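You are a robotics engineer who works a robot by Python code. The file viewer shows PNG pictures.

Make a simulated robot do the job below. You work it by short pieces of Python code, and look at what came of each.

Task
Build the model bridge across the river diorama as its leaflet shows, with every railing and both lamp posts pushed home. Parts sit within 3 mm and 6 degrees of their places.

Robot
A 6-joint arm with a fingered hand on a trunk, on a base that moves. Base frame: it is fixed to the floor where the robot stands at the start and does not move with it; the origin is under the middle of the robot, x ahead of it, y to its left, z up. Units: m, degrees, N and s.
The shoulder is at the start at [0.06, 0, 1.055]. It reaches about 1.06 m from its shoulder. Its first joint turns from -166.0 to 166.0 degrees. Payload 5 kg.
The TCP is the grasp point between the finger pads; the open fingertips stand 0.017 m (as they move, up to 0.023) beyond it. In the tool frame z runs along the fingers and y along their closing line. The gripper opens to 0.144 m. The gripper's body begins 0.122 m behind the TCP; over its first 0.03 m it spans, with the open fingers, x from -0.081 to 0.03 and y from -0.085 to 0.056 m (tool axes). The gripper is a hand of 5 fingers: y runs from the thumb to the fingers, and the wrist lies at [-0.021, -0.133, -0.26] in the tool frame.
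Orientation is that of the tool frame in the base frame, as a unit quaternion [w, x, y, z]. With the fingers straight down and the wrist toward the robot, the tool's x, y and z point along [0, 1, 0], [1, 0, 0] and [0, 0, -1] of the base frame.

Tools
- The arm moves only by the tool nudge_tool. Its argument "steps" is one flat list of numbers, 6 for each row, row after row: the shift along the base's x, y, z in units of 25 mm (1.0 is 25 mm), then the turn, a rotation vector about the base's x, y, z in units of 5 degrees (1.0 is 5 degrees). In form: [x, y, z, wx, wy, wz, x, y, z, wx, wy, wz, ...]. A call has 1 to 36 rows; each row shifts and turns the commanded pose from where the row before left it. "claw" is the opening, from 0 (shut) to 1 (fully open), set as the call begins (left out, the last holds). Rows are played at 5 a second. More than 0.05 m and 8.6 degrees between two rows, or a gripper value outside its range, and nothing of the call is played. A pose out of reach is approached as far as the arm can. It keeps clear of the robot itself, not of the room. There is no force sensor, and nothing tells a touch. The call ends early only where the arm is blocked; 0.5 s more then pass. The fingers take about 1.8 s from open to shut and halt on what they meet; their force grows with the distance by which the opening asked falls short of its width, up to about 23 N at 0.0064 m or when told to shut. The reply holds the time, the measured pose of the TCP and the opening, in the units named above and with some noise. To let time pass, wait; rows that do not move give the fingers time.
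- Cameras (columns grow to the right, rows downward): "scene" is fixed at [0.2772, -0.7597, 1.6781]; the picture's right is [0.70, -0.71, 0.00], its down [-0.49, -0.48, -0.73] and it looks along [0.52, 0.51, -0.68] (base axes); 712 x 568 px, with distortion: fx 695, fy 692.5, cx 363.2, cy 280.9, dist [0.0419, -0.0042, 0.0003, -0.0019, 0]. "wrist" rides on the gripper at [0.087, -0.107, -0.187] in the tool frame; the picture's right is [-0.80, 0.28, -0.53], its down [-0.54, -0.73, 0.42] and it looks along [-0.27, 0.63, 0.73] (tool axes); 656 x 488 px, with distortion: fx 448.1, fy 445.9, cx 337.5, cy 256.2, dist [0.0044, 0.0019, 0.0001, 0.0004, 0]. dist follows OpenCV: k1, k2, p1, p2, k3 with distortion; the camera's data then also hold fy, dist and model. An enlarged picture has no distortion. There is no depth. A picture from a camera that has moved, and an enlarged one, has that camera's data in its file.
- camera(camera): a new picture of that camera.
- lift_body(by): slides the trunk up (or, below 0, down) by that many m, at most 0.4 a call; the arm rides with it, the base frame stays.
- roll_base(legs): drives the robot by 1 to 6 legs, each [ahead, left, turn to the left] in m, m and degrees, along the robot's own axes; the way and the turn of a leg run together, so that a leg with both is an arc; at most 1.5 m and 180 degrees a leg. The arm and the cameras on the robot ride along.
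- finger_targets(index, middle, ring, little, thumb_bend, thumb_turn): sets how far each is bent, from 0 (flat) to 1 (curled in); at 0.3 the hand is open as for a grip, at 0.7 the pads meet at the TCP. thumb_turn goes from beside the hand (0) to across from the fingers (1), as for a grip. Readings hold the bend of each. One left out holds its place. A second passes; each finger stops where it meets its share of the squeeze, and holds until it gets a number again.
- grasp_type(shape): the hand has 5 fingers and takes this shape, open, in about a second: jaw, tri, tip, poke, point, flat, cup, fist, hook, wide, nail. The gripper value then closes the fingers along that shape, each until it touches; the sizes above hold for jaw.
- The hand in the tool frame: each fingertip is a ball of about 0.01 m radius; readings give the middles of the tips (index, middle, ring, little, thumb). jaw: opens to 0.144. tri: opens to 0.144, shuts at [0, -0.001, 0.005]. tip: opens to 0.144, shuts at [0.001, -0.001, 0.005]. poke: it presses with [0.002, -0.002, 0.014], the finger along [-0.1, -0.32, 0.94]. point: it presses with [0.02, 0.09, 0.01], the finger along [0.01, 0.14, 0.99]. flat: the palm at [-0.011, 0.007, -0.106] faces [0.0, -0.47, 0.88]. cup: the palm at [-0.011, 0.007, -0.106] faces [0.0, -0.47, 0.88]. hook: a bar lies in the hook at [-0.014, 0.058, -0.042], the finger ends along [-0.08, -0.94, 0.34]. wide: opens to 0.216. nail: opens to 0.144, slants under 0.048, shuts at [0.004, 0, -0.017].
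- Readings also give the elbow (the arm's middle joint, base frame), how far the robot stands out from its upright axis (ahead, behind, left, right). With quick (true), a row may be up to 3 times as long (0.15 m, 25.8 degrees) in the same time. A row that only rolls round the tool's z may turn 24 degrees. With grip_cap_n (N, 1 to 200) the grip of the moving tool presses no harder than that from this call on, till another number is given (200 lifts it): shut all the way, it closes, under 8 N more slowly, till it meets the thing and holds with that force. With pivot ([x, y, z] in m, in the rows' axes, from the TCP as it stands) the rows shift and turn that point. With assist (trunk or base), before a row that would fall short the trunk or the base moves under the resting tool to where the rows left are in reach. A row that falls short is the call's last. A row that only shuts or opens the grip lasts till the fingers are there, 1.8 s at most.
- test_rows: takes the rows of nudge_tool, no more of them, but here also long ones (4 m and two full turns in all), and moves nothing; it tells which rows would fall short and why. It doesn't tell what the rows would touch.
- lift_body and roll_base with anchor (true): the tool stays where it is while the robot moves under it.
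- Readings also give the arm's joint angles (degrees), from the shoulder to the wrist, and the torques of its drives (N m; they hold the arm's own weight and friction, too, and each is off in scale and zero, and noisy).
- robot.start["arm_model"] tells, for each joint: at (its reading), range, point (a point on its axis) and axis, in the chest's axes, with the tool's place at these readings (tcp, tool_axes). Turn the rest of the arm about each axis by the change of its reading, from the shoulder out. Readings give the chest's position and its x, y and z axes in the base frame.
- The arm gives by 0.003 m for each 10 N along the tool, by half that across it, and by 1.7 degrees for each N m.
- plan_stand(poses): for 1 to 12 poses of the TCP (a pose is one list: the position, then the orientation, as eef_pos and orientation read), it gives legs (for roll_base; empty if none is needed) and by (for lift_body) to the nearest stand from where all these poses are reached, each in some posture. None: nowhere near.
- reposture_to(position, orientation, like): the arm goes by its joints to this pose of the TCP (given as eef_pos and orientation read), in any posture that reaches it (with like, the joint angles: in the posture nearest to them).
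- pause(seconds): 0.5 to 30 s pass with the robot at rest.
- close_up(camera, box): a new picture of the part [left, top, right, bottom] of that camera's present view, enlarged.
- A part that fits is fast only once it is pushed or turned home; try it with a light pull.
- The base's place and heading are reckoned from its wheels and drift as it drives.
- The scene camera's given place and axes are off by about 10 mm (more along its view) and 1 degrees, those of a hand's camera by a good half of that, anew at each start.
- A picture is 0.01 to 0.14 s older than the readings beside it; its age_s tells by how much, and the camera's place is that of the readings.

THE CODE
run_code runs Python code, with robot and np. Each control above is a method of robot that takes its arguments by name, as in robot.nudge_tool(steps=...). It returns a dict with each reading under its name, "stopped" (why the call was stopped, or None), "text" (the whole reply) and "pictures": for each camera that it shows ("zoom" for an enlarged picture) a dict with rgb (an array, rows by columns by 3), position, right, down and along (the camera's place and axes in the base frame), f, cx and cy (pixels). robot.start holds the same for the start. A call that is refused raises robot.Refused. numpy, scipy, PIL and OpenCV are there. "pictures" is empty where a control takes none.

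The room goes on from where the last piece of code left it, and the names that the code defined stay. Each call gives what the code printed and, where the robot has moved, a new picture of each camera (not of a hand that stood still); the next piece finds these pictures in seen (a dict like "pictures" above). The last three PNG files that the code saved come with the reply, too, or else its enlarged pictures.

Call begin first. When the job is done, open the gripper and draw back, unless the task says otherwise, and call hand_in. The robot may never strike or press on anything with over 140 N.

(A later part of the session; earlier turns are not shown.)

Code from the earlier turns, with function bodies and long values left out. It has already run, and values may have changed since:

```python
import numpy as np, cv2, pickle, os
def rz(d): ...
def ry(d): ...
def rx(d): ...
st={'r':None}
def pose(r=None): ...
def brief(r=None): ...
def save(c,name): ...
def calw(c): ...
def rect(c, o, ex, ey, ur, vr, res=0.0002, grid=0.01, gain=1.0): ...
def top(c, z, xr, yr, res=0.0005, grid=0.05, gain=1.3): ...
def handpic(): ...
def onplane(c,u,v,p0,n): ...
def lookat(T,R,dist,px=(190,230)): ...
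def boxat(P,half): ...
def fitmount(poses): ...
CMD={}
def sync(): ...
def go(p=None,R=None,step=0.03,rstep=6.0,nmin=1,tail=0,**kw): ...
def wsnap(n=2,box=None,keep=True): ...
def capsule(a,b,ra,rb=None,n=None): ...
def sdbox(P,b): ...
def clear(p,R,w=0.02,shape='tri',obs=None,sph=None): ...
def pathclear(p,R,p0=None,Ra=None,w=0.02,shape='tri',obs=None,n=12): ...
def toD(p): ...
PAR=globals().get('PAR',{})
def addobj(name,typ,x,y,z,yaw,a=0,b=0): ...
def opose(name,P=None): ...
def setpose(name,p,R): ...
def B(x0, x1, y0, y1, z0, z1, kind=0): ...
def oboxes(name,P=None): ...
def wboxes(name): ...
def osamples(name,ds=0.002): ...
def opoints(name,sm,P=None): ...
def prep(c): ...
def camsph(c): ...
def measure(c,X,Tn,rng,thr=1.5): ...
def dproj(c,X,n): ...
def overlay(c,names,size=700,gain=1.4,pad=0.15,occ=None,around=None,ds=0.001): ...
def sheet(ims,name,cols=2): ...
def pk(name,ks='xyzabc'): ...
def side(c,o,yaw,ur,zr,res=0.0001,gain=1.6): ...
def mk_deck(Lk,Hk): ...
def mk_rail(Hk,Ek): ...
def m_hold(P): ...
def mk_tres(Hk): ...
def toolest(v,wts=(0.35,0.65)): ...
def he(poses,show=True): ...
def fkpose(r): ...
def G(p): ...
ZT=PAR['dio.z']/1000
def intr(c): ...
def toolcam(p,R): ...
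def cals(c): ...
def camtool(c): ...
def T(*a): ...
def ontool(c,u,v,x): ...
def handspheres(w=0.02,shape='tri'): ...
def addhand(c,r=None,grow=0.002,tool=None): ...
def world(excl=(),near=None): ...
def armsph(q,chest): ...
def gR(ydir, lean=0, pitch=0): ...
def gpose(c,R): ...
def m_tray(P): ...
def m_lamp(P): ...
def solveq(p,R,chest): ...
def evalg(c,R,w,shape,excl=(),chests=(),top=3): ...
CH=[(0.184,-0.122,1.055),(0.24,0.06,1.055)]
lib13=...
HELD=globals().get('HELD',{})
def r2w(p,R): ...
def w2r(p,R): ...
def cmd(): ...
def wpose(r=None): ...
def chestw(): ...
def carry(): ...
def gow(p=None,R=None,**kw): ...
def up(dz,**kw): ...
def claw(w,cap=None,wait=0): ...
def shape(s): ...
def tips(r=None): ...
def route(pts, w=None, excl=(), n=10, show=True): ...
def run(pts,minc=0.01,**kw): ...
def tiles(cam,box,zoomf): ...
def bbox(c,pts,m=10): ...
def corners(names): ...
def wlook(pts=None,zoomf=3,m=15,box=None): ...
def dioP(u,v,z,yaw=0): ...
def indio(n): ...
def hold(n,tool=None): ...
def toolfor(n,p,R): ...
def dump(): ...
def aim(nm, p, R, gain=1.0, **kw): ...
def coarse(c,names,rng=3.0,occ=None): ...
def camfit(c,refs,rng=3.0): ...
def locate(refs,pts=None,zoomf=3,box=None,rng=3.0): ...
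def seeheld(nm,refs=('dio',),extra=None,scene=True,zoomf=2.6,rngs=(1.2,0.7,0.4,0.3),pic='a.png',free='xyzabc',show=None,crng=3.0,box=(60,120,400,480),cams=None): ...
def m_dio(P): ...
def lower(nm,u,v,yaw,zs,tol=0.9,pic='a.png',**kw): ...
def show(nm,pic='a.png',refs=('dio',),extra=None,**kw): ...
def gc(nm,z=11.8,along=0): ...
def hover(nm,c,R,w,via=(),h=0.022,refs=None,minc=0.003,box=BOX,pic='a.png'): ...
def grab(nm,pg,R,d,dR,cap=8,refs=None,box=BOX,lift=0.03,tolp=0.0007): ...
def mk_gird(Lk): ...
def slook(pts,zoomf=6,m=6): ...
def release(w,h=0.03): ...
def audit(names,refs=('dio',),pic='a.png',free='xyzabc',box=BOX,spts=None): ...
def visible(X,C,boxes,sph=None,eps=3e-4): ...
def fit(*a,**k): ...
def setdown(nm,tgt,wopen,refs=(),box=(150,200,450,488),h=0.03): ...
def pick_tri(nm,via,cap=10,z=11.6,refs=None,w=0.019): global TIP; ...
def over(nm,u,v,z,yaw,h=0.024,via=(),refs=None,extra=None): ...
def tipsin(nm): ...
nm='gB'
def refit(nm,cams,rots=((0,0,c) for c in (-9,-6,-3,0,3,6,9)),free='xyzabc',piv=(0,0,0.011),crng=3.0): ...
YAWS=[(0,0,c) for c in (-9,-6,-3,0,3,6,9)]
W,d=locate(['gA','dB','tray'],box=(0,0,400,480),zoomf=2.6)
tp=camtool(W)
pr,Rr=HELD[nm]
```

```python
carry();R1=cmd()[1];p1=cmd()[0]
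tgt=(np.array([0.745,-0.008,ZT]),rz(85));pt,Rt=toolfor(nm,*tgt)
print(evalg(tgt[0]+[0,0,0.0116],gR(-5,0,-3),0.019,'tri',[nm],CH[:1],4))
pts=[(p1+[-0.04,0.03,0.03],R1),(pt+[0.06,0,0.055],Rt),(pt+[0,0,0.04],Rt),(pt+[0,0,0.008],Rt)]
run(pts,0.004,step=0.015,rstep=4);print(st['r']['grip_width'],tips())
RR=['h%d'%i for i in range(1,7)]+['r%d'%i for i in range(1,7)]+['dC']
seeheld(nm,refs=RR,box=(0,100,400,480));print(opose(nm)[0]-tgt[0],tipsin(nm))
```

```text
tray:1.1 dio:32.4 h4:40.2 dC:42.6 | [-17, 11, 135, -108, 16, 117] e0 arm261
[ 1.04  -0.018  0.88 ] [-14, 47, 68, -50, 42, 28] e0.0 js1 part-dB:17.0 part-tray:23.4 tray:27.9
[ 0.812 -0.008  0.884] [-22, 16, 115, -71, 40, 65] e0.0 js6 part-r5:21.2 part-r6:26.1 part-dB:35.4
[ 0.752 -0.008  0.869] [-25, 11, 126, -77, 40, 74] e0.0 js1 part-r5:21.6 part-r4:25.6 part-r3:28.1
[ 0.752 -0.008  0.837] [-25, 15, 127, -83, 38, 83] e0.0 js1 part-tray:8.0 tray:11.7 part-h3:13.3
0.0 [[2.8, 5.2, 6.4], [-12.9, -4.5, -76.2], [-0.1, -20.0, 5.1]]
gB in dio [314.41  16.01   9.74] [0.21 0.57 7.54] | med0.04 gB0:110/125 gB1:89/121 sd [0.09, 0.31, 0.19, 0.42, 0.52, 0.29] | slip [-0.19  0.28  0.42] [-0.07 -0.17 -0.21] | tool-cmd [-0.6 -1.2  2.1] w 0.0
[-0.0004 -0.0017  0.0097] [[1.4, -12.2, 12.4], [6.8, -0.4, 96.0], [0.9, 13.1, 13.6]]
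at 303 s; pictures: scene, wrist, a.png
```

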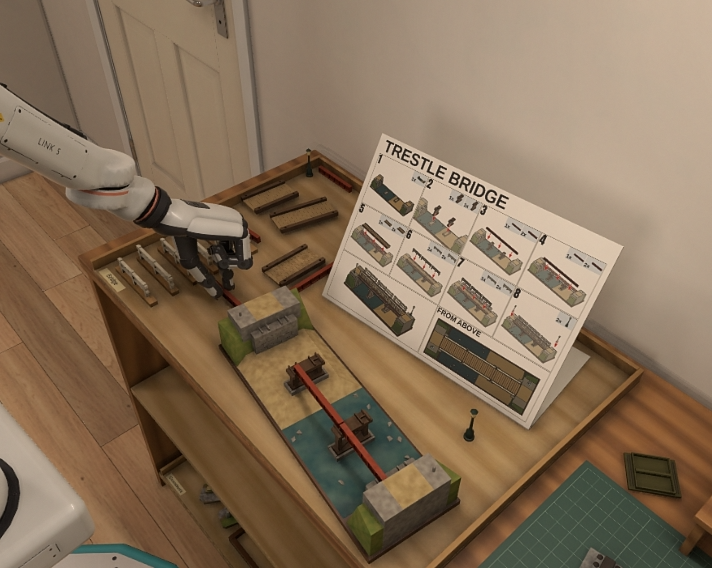

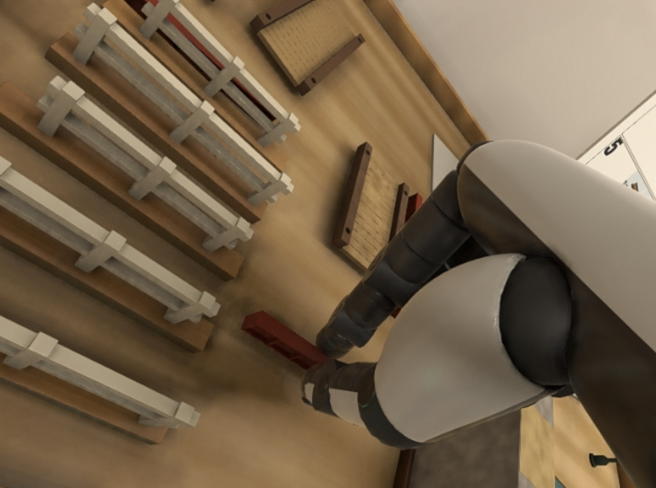

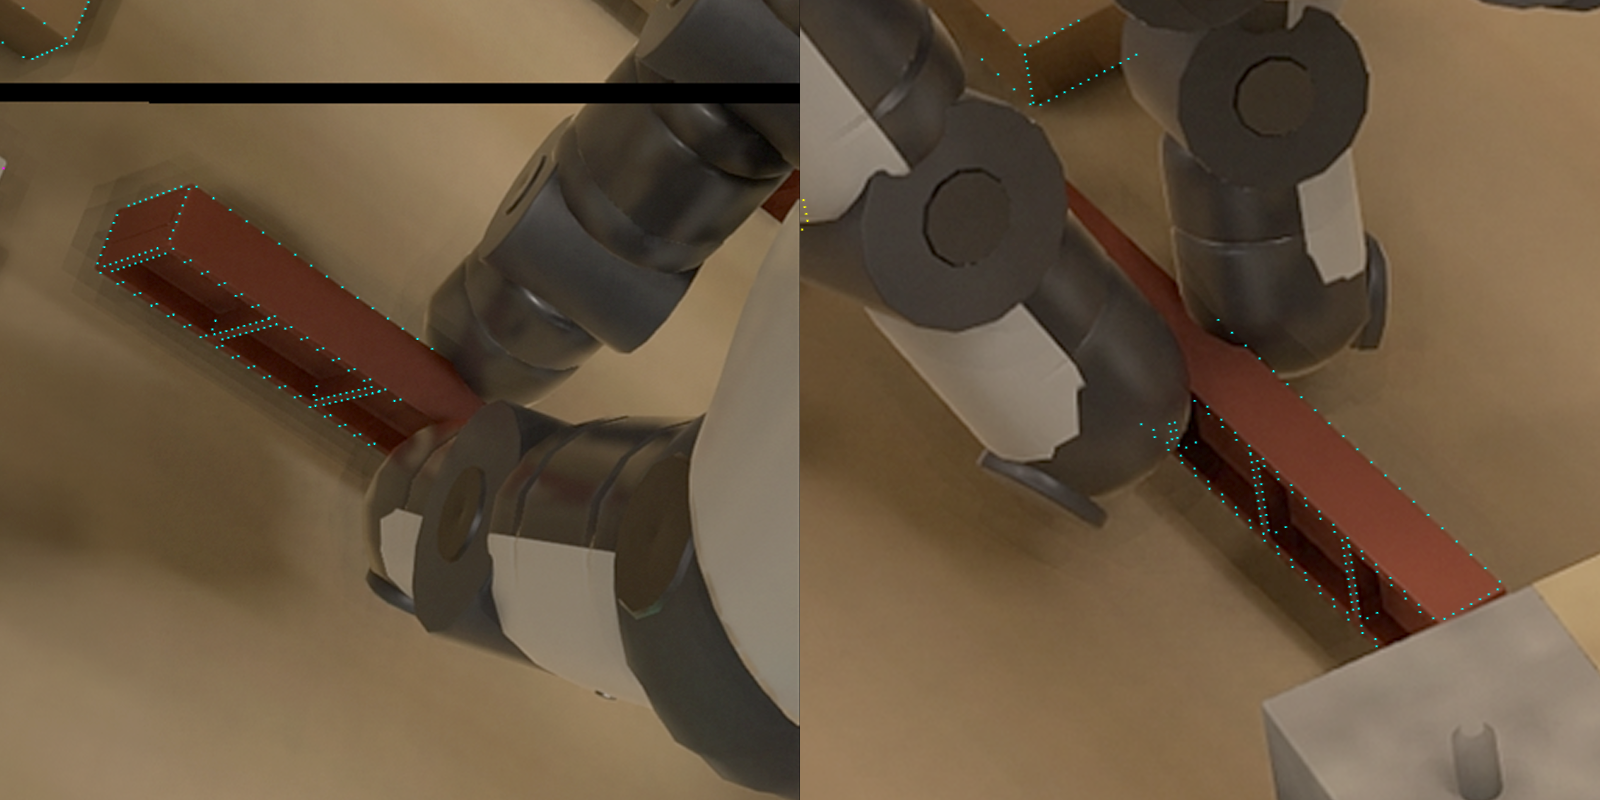

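```python
src=lib13[lib13.index('def tiles'):lib13.index('def bbox')].replace('(r-l-4)/(tw-4)-0.05','(r-l-6)/(tw-6)').replace('(b-t-4)/(th-4)-0.05','(b-t-6)/(th-6)');exec(src)
def setdown(nm,tgt,wopen,refs=(),box=(150,200,450,488),h=0.03,first=True):
    if first: seeheld(nm,refs=list(refs),box=box,pic=None);print('over target',((opose(nm)[0]-tgt[0])*1000).round(1),[round(PAR[k],1) for k in pk(nm,'abc')])
    aim(nm,tgt[0]+[0,0,0.0003],tgt[1],step=0.003);seeheld(nm,refs=list(refs),box=box,pic=None);print('down',((opose(nm)[0]-tgt[0])*1000).round(1),[round(PAR[k],1) for k in pk(nm,'abc')])
    release(wopen,h);PAR[nm+'.z']=tgt[0][2]*1000;PAR[nm+'.a']=PAR[nm+'.b']=0.
    w=wlook(None,2.6,box=box);s=slook(corners([nm]))
    if refs: camfit(w,list(refs))
    refit(nm,[w],YAWS,free='xyc');fit([nm]+list(refs),[w,s],pk(nm,'xyc'),[0],rngs=(0.8,0.5,0.3))
    sheet([overlay(c,[nm],700) for c in (w,s)],'a.png')
setdown(nm,tgt,0.036,RR,(60,120,400,480),first=False)
```

```text
gB in dio [316.    15.32   0.47] [0.06 0.24 7.04] | med0.04 gB0:118/125 gB1:66/98 sd [0.1, 0.33, 0.21, 0.41, 0.58, 0.31] | slip [-0.04 -0.04 -0.  ] [ 0.33 -0.28 -0.08] | tool-cmd [-0.  -1.5  2.3] w 0.0
down [ 0.6 -0.3  0.5] [0.1, 0.2, 84.6]
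open 0.0344 [[0.6, 28.0, 6.4], [-11.2, -5.1, -67.0], [0.3, -28.8, 5.2]]
refit {(0, 'gB'): (153, 178)} [746.3, -8.3, 810.0, 0.0, 0.0, 85.9]
n 2488 median mm 0.042 inl 0.89 gB.x=746.27(0.04) gB.y=-8.13(0.09) gB.c=85.85(0.08)
at 310 s; pictures: scene, wrist, a.png
```

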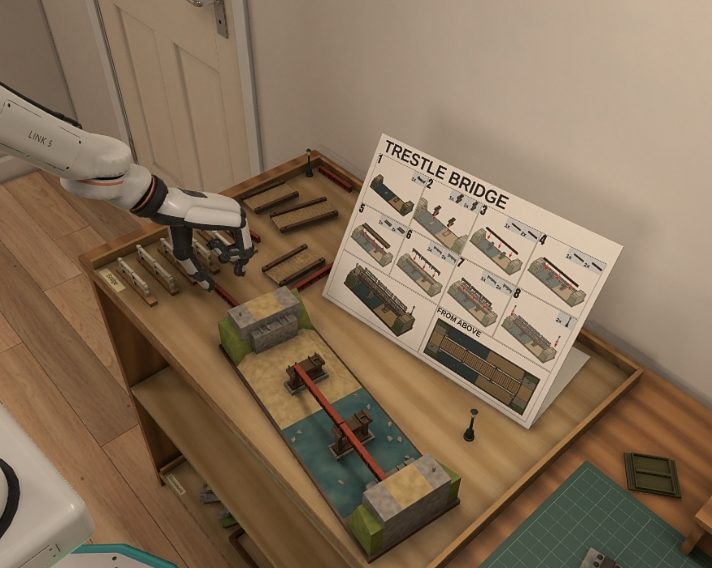

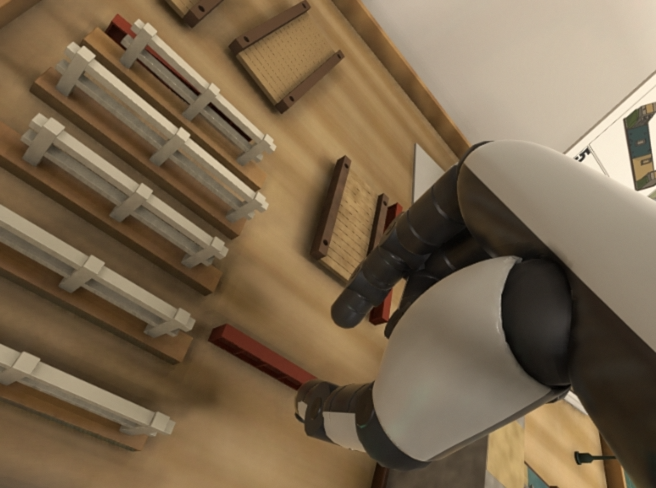

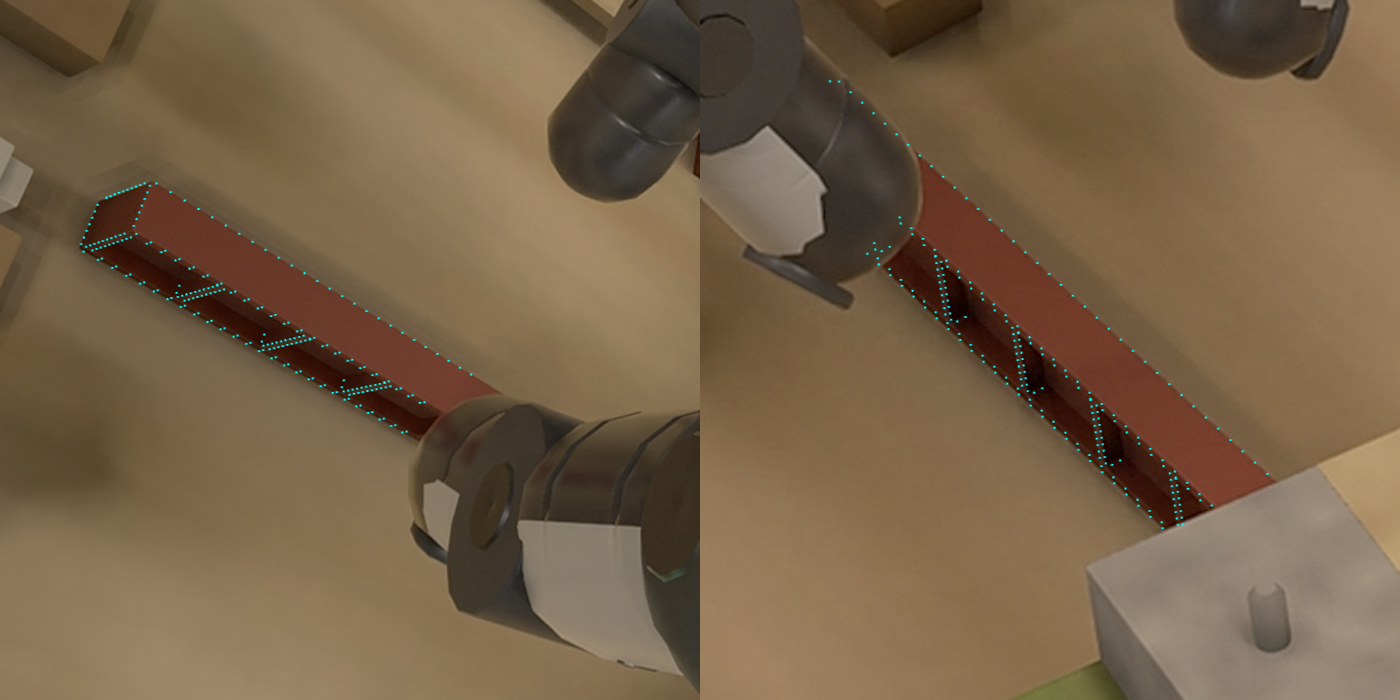

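```python
dump()
for ch in [(0.184,-0.122,1.055),(0.184,-0.122,0.98),(0.184,-0.122,0.93)]:
    print(ch)
    for u_,v_,z_ in [(114,17,73),(114,-17,73),(0,25,110),(114,25,110),(-114,25,110)]:
        print('  ',u_,v_,solveq(gpose(dioP(u_,v_,z_)[0],gR(-12.4,0,-3)),gR(-12.4,0,-3),np.array(ch))[0].round(0))
    print('  pick',solveq(gpose(gc(nm),gR(-4,0,-3)),gR(-4,0,-3),np.array(ch))[0].round(0),'rail1',solveq(np.array([0.655,0.123,0.85]),gR(-4,0,-3),np.array(ch))[0].round(0))
print(st['r']['chest position'],st['r']['trunk travel left (down, up)'])
```

```text
(0.184, -0.122, 1.055)
   114 17 [ 13.  -5. 142.   9.   4. -11.]
   114 -17 [ 13.  -0. 136.   7.   5. -10.]
   0 25 [ 33.  -8. 137.  44.  21. -69.]
   114 25 [ 13. -11. 141.   1.  12.  -7.]
   -114 25 [ 49.   1. 128.  47.  32. -90.]
  pick [ -16.   11.  135. -110.   15.  118.] rail1 [-42.   5. 137. -85.  33. 104.]
(0.184, -0.122, 0.98)
   114 17 [ 13. -14. 137.  -3.  19.  -8.]
   114 -17 [ 13.  -8. 132.  -3.  19.  -7.]
   0 25 [ 33. -14. 132.  22.  32. -52.]
   114 25 [ 13. -18. 135.  -5.  27.  -9.]
   -114 25 [ 49.  -5. 123.  31.  41. -77.]
  pick [-16.   1. 133. -62.  18.  68.] rail1 [-42.  -4. 134. -67.  39.  80.]
(0.184, -0.122, 0.93)
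   114 17 [ 13. -18. 133.  -6.  29.  -9.]
   114 -17 [ 13. -12. 128.  -6.  28.  -9.]
   0 25 [ 33. -17. 127.  14.  40. -47.]
   114 25 [ 13. -21. 130.  -8.  36. -11.]
   -114 25 [ 49.  -8. 119.  23.  48. -71.]
  pick [-16.  -4. 130. -45.  24.  47.] rail1 [-42.  -9. 131. -59.  44.  67.]
[0.1851, -0.1216, 1.0554] [-0.464, 0.126]
at 310 s; pictures: none, as the robot has not moved
```

```python
up(0.09)
r=robot.lift_body(by=-0.10,anchor=True);st['r']=r;brief();print(r['chest position'],(pose()[0]-CMD['p'])*1000)
shape('tri');claw(0.019)
pick_tri(nm,[],refs=[nm]+RR,z=11.8,cap=8);print(tipsin(nm))
```

```text
t 312.8 pos [0.7544, -0.0095, 0.9507] q [0.09, 0.761, 0.637, -0.08] w 0.0344 J [-25.6, -3.6, 0.0, 113.9, -58.2, 58.5, 37.8] stop None
[0.1856, -0.1217, 0.954] [ 2.0571 -2.7617  3.3834]
[ 0.727 -0.008  0.947] [-17, -14, 125, -35, 39, 27] e0.0 js3 dio:94.9 r4:104.0 r5:105.3
[ 0.747 -0.008  0.849] [-16, -4, 130, -46, 24, 48] e0.0 js3 gB:14.4 tray:23.1 dio:36.4
loc n1820 med0.04 inl0.92 seen-cmd [ 0.67 -0.85  2.85] [-0.25  0.23 -0.05] read-cmd [ 0.42 -0.71  2.62]
tips [[12.3, 19.9, 4.7], [-12.0, 19.7, 6.7], [0.5, -20.5, 4.2]] w 0.0188
loc n1621 med0.04 inl0.92 seen-cmd [ 0.39 -1.18  2.52] [-0.2   0.17 -0.07] read-cmd [ 0.89 -0.94  2.27]
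closed 0.0046 [[12.1, 12.3, 6.0], [-13.4, 10.7, 5.0], [-0.6, -13.1, 3.6]]
gB in dio [316.06  14.16  30.4 ] [0.27 0.95 6.59] | med0.10 gB0:105/124 gB1:78/190 sd [0.11, 0.15, 0.2, 0.45, 0.39, 0.23] | slip [-0.61  0.03  0.04] [ 0.39 -1.01  1.6 ] | tool-cmd [ 0.8 -0.9  3. ] w 0.0048
[[12.9, -13.1, 11.6], [-12.6, -12.1, 12.1], [-0.5, 12.1, 12.3]]
at 327 s; pictures: scene, wrist, a.png
```

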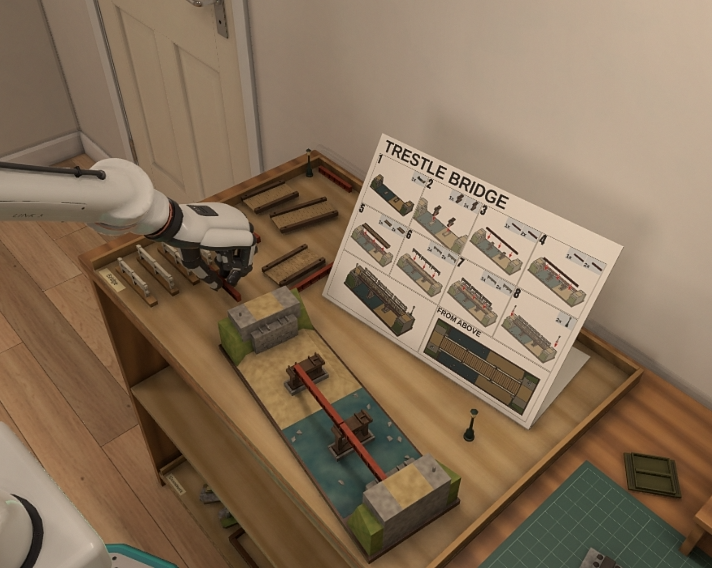

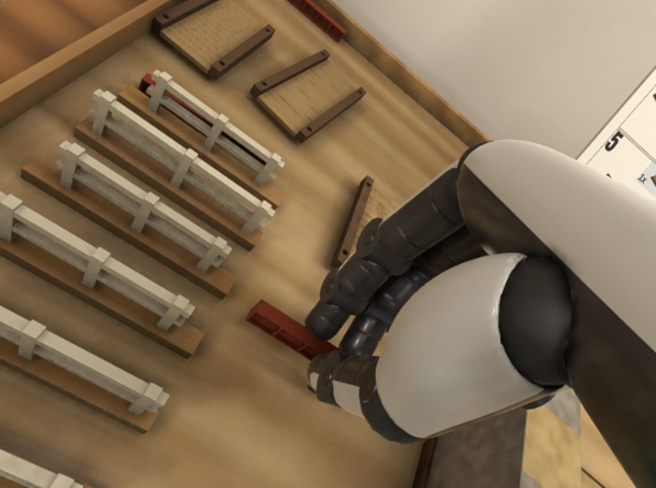

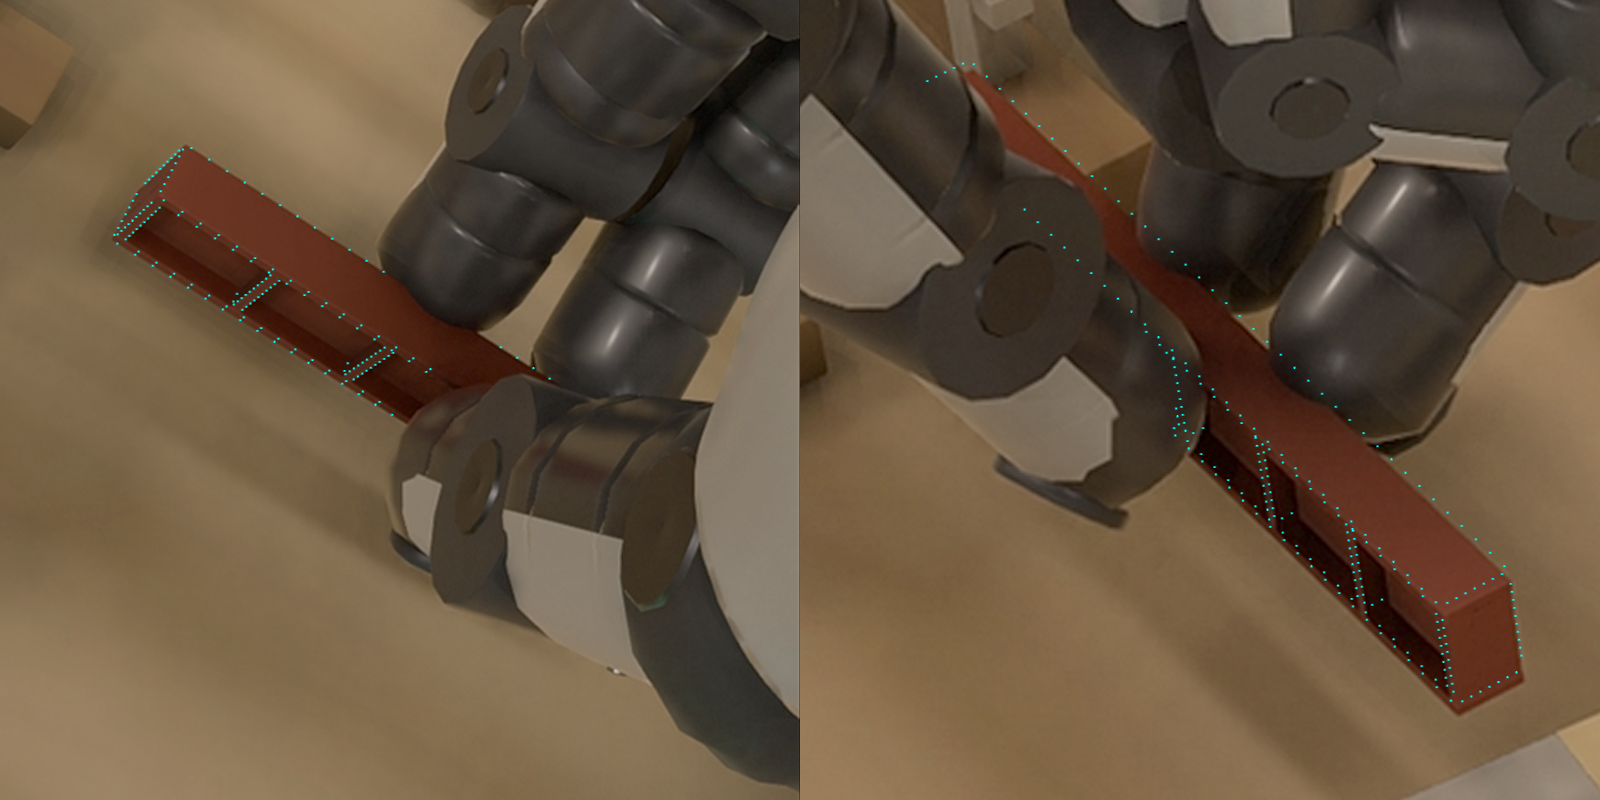

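```python
REF=['dio','t1','t2','gE','gF'];ex_=np.array([dioP(a,b,62)[0] for a in(172,52) for b in(-28,28)])
over(nm,113.8,16.95,61.9,0,refs=REF,extra=ex_);brief();print(tipsin(nm))
```

```text
[ 0.727 -0.007  0.96 ] [-17, -15, 123, -34, 41, 25] e0.0 js3 part-r3:27.2 part-h3:31.6 part-r4:32.0
[ 0.701 -0.205  0.959] [15, -20, 128, -3, 37, -18] e0.0 js5 part-dio:52.4 dio:54.3 part-gE:56.0
[ 0.701 -0.205  0.913] [15, -18, 133, 1, 29, -17] e0.0 js1 part-dio:6.5 part-gE:10.5 part-t1:19.2
gB in dio [112.16  16.02  88.21] [ 0.59 -1.11  1.76] | med0.06 gB0:106/124 gB1:142/234 dio0:366/428 dio1:132/175 sd [0.09, 0.11, 0.17, 0.37, 0.27, 0.14] | slip [0.02 0.26 0.71] [ 0.65  1.76 -1.89] | tool-cmd [ 0.3 -1.6  3. ] w 0.0051
t 332.8 pos [0.7012, -0.2074, 0.9155] q [0.021, 0.771, 0.636, 0.022] w 0.0051 J [14.2, -18.0, 0.0, 132.8, -1.3, 28.8, -15.2] stop None
[[12.1, -11.6, 12.4], [-11.0, -12.7, 12.7], [0.5, 12.2, 12.4]]
at 333 s; pictures: scene, wrist, a.png
```

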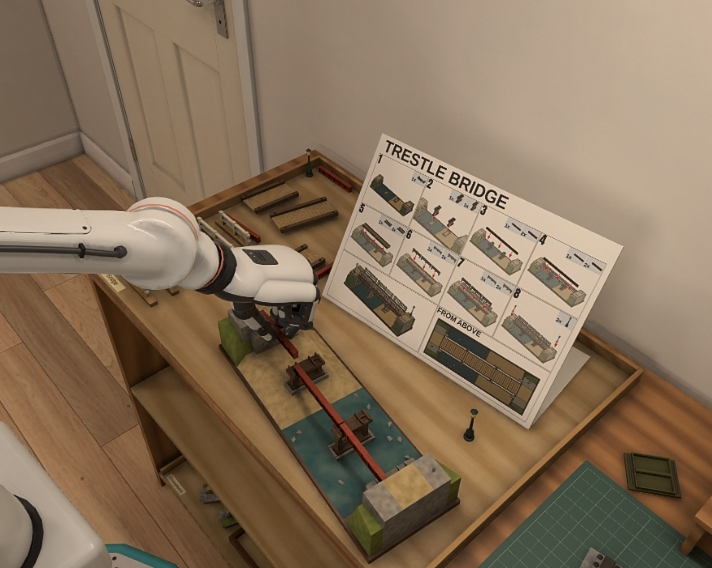

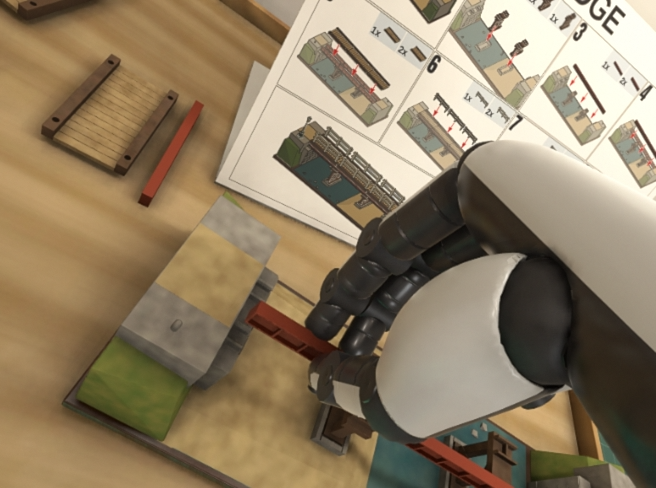

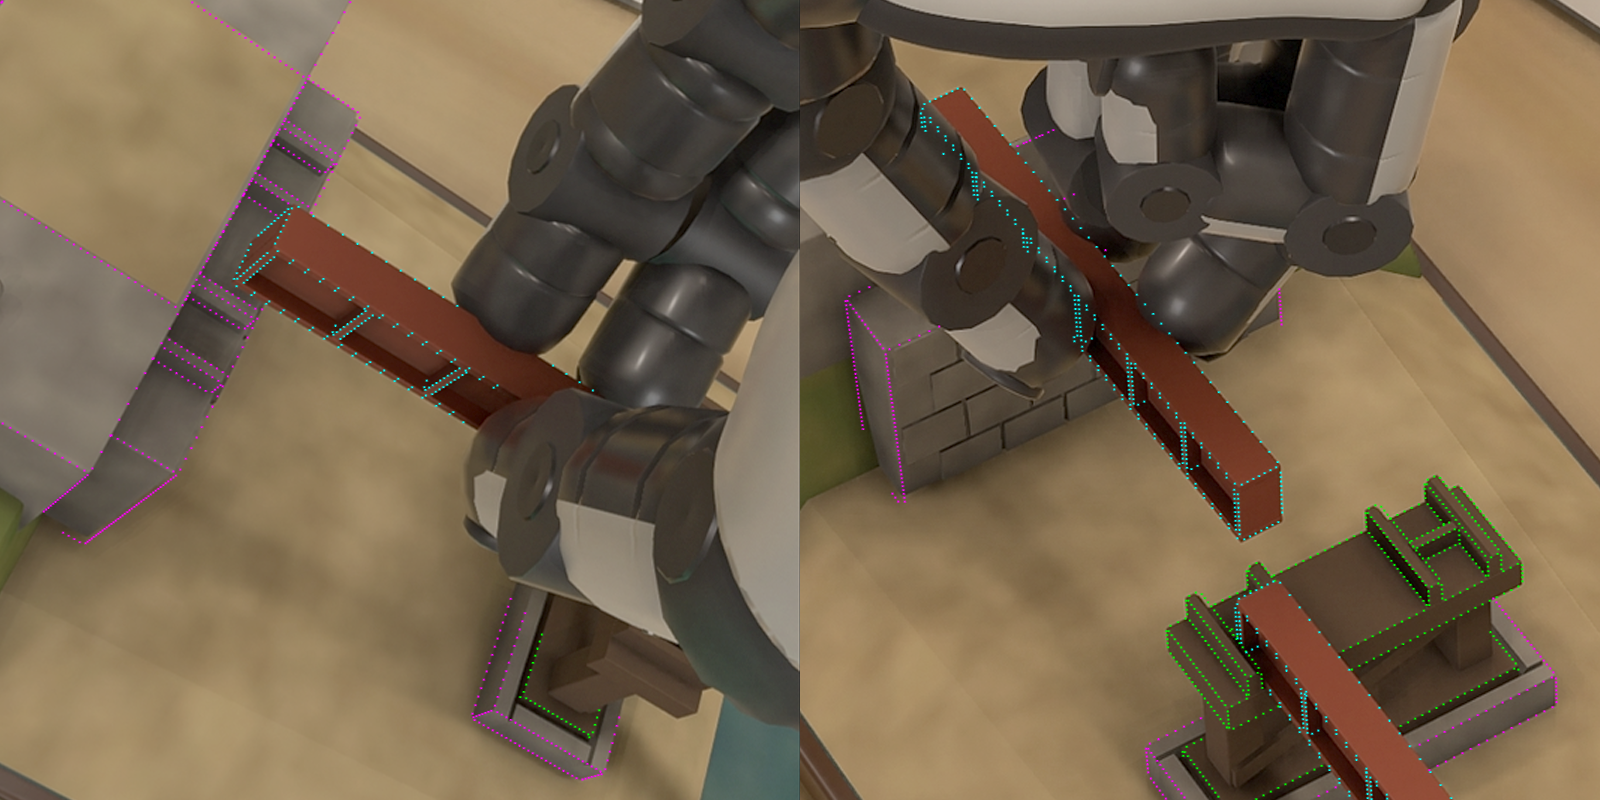

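```python
ok=lower(nm,114.0,16.95,0,[82,72,67.6,64.3,62.0],refs=REF,extra=ex_);print(tipsin(nm))
if ok: release(0.018,0.04);audit([nm,'t1','gE'],spts=np.vstack([corners([nm]),ex_]));dump()
```

```text
gB in dio [114.12  16.65  82.21] [ 0.01 -0.46  0.4 ] | med0.07 gB0:107/126 gB1:154/232 dio0:343/419 dio1:122/163 sd [0.08, 0.1, 0.14, 0.36, 0.21, 0.12] | slip [ 0.25 -0.24 -0.46] [-0.09  0.39 -0.2 ] | tool-cmd [ 0.8 -1.9  2.8] w 0.0051
gB in dio [113.86  16.77  71.66] [-0.09 -0.05 -1.73] | med0.08 gB0:103/121 gB1:173/257 dio0:342/388 dio1:112/139 sd [0.09, 0.09, 0.14, 0.36, 0.21, 0.11] | slip [-0.2  -0.13  0.13] [ 0.07 -0.62  1.62] | tool-cmd [ 1.  -2.1  2.6] w 0.0057
gB in dio [114.15  16.75  66.92] [-1.35  0.29 -0.03] | med0.07 gB0:93/113 gB1:151/238 dio0:335/381 dio1:116/144 sd [0.09, 0.16, 0.18, 0.37, 0.33, 0.17] | slip [-0.01  0.24  0.26] [-1.55  0.1  -0.1 ] | tool-cmd [ 1.1 -1.8  2.1] w 0.0038
gB in dio [113.71  16.82  64.74] [-0.43  0.08  0.02] | med0.07 gB0:98/112 gB1:150/221 dio0:333/380 dio1:110/140 sd [0.09, 0.11, 0.15, 0.37, 0.23, 0.12] | slip [ 0.05 -0.03 -0.1 ] [-0.18  0.08 -0.04] | tool-cmd [ 1.1 -2.1  2.5] w 0.0038
gB in dio [114.15  16.95  62.33] [-0.02 -0.12  0.02] | med0.07 gB0:86/98 gB1:132/175 dio0:326/377 dio1:113/145 sd [0.1, 0.12, 0.16, 0.4, 0.24, 0.13] | slip [-0.03  0.09  0.06] [-0.07 -0.05 -0.05] | tool-cmd [ 1.1 -1.9  2.8] w 0.0038
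[[12.3, -11.9, 11.9], [-12.2, -12.8, 12.2], [0.6, 12.4, 12.8]]
open 0.0172 [[11.8, 19.2, 5.3], [-12.5, 18.1, 5.5], [-0.3, -21.2, 4.0]]
  gB [114.11  16.73  62.25] [-0.39 -0.32  0.07] 0:112/146 1:171/212
  t1 [62.3   0.1  24.34] [-0.01 -0.22  0.04] 0:20/29 1:233/270
  gE [-0.13 16.63 62.24] [-0.11 -0.06  0.27] 1:91/120
at 344 s; pictures: scene, wrist, a.png
```

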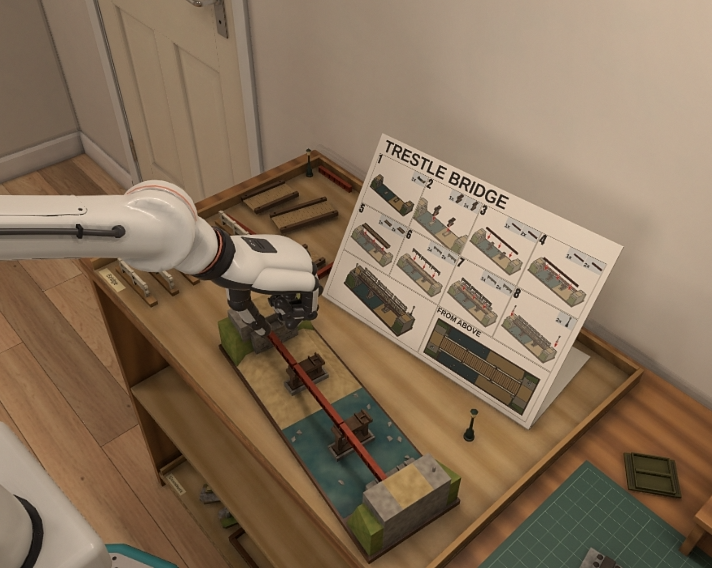

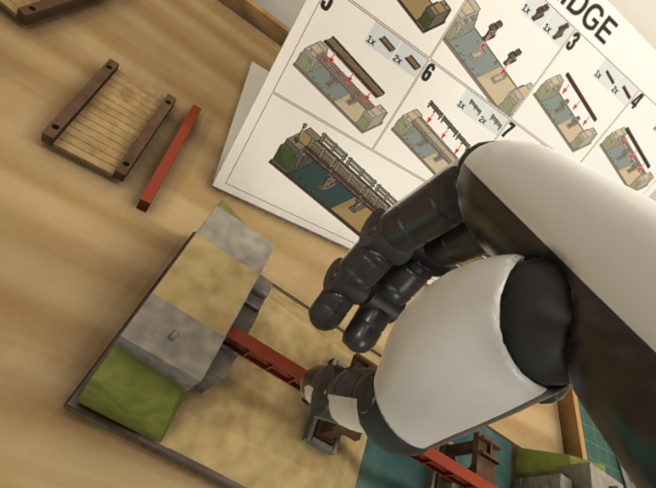

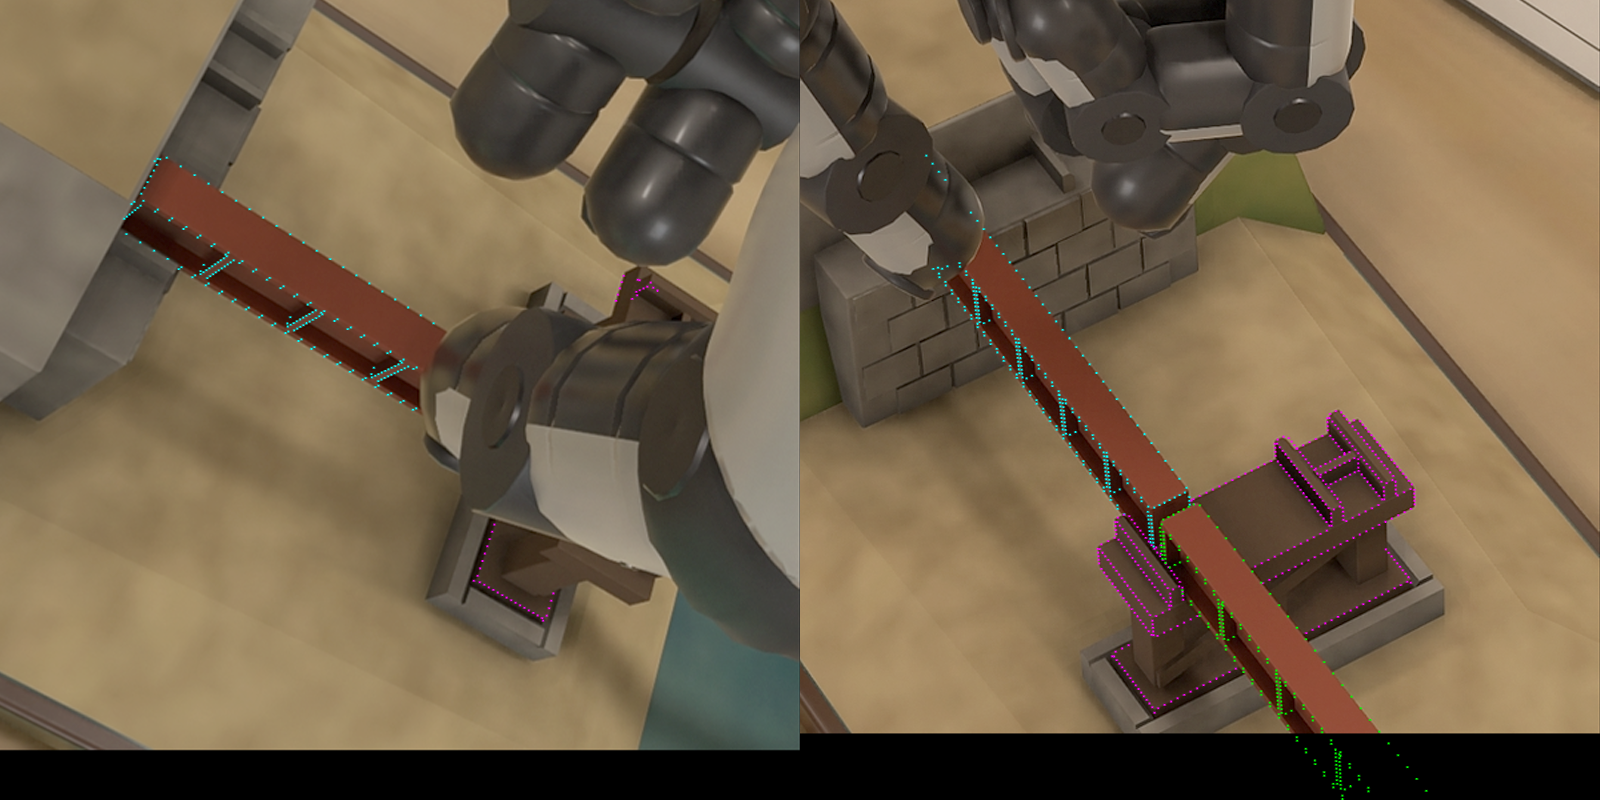

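```python
up(0.07);shape('tip');claw(0.135,wait=1);print(tips(),st['r']['grip_width'])
nm='gD';TIP=np.array([0.0,-0.001,0.0045]);c=gc(nm,11.8);CH=[tuple(st['r']['chest position'])]
for lean in(-32,-36,-40): print(lean,evalg(c,gR(PAR[nm+'.c'],lean,-0.6),0.135,'tip',[nm],CH,4))
Rg_=gR(PAR[nm+'.c'],-36,-0.6);pg=gpose(c,Rg_)
print(evalg([0.725,-0.03,0.8218],Rg_,0.135,'tip',[nm],CH,4))
print(evalg([0.725,-0.03,0.8218],gR(-92,0,-3),0.019,'tri',[nm],CH,4))
route([(np.array([0.76,-0.08,1.0]),gR(-5,-15)),(pg+[-0.04,0.04,0.08],Rg_),(pg+[0,0.006,0.024],Rg_),(pg,Rg_)],excl=[nm])
```

```text
[[-0.1, 76.8, 5.0], [-13.4, -5.0, -65.6], [0.3, -79.8, 4.2]] 0.1303
-32 tray:1.0 leaf:5.7 dC:17.3 dio:26.0 | [-18, 22, 104, -77, 49, 42] e0 arm156
-36 tray:1.1 leaf:11.2 dC:16.6 dio:26.0 | [-19, 24, 103, -81, 53, 42] e0 arm162
-40 tray:1.1 dC:15.9 leaf:16.8 dio:25.9 | [-21, 25, 102, -85, 57, 41] e0 arm167
tray:1.1 dC:16.5 r2:36.2 r4:40.1 | [-34, 9, 124, -83, 62, 52] e0 arm301
tray:0.8 dio:16.4 r3:46.7 h3:47.1 | [-27, 20, 104, -64, 97, 103] e0 arm257
[ 0.76 -0.08  1.  ] [-15, -8, 111, -47, 57, 14] e0.0 js4 dio:95.6 gB:110.7 leaf:110.9
[ 0.837 -0.045  0.905] [-25, 15, 103, -76, 63, 31] e0.0 js3 dio:59.6 leaf:61.7 dC:67.2
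[ 0.877 -0.079  0.849] [-20, 22, 102, -79, 55, 38] e0.0 js1 leaf:22.5 dC:22.9 tray:25.1
[ 0.877 -0.085  0.825] [-20, 24, 103, -81, 53, 42] e0.0 js0 tray:1.1 leaf:11.2 dC:15.0
at 346 s; pictures: scene, wrist
```

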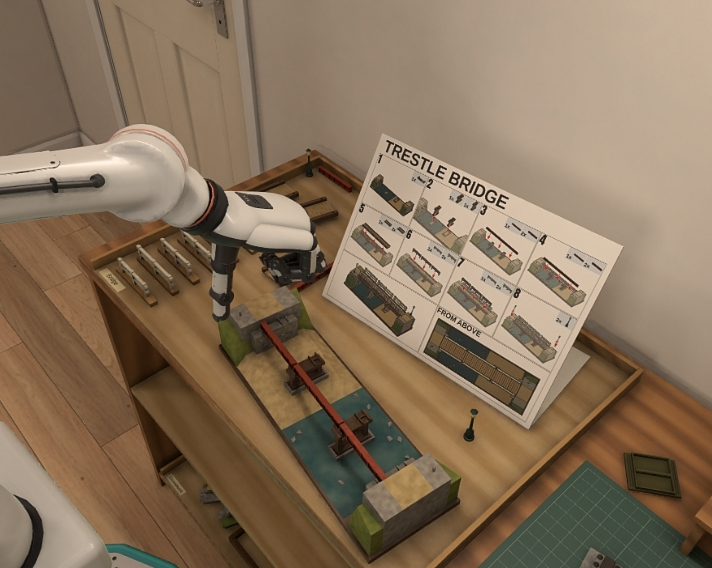

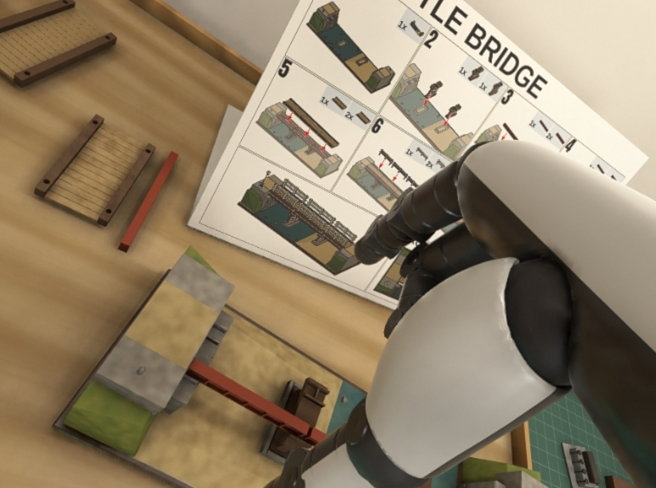

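```python
pg,d,dR=hover(nm,c,Rg_,0.135,via=[(np.array([0.76,-0.08,1.0]),gR(-5,-15)),(pg+[-0.04,0.04,0.08],Rg_)],refs=[nm,'dC','dio','dB'],h=0.024,box=(60,120,440,488))
```

```text
[ 0.76 -0.08  1.  ] [-15, -8, 111, -47, 57, 14] e0.0 js4 dio:95.6 gB:110.6 leaf:111.0
[ 0.837 -0.045  0.905] [-25, 15, 103, -76, 63, 31] e0.0 js3 dio:59.6 leaf:61.8 dC:67.2
[ 0.877 -0.085  0.849] [-20, 22, 102, -79, 54, 38] e0.0 js1 gD:15.6 leaf:18.1 dC:24.9
loc n596 med0.05 inl0.94 seen-cmd [ 1.29 -2.47  2.44] [-0.28 -0.16 -0.21] read-cmd [ 1.02 -1.9   2.31]
tips [[-0.1, 76.8, 5.0], [-13.4, -5.0, -65.6], [0.3, -79.8, 4.2]] w 0.1299
at 352 s; pictures: scene, wrist, a.png
```

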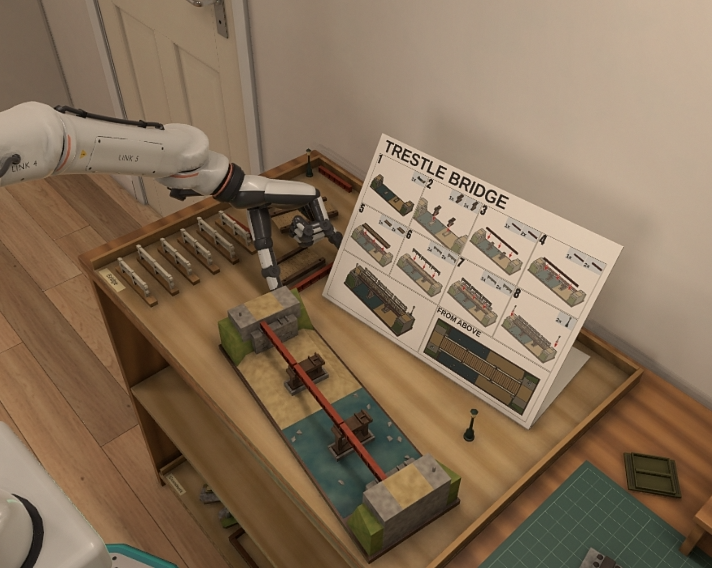

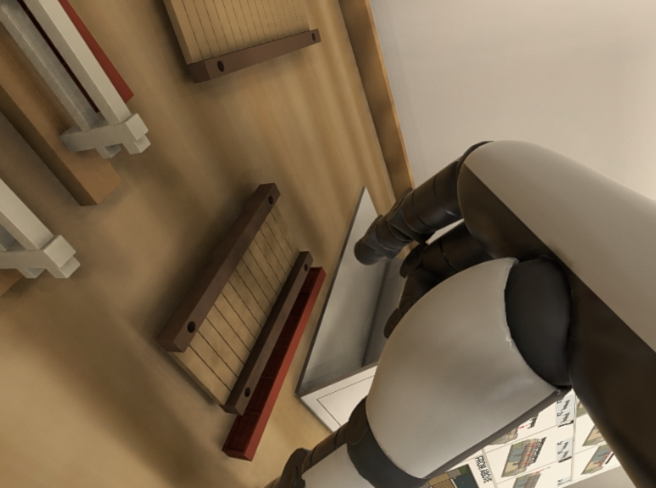

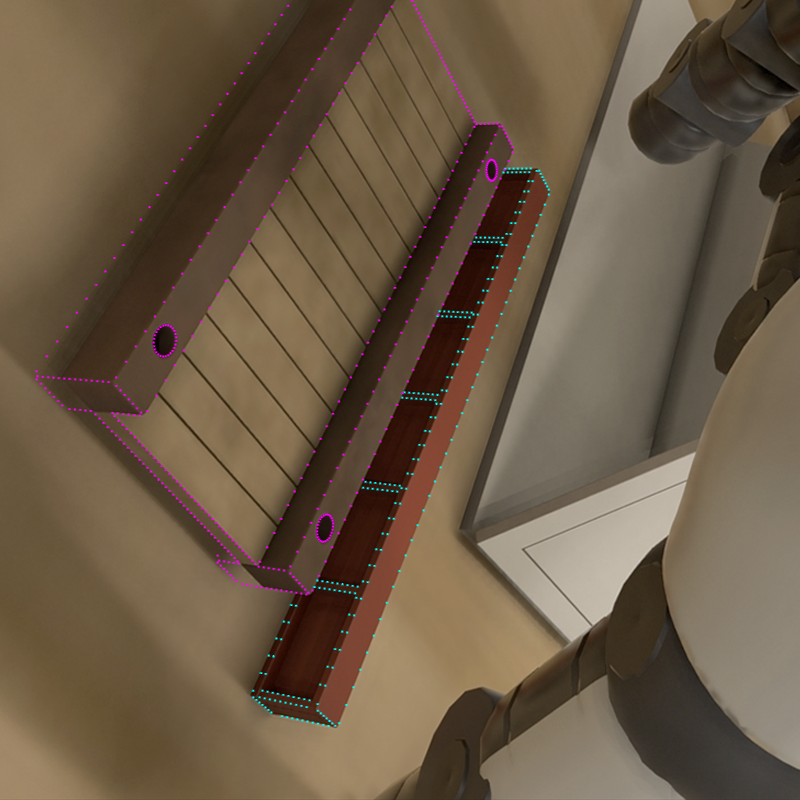

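```python
PAR['K_b']=5.8
grab(nm,pg,Rg_,d,dR,cap=6,refs=[nm,'dC','dio','dB'],box=(60,120,440,488),lift=0.025)
seeheld(nm,refs=['dC','dB','r6','h6'],box=(60,120,440,488));print(tipsin(nm))
```

```text
loc n575 med0.06 inl0.90 seen-cmd [ 0.46 -2.77  2.62] [-0.53 -0.35 -0.43] read-cmd [ 0.8  -2.97  3.49]
closed 0.1205 [[0.5, 68.4, 6.9], [-12.7, -2.9, -83.1], [0.5, -70.0, 5.4]]
gD in dio [ 267.84 -129.42   23.92] [  1.92   0.01 -79.66] | med0.04 gD0:199/262 gD1:117/255 dC0:385/400 dC1:153/172 sd [0.07, 0.1, 0.05, 0.42, 0.08, 0.1] | slip [ 0.7  -0.28 -0.11] [0.04 1.84 0.45] | tool-cmd [ 1.3 -2.3  1.9] w 0.1205
[[69.7, -0.4, 10.2], [-2.5, 43.4, 89.1], [-68.7, -1.3, 10.8]]
at 359 s; pictures: scene, wrist, a.png
```

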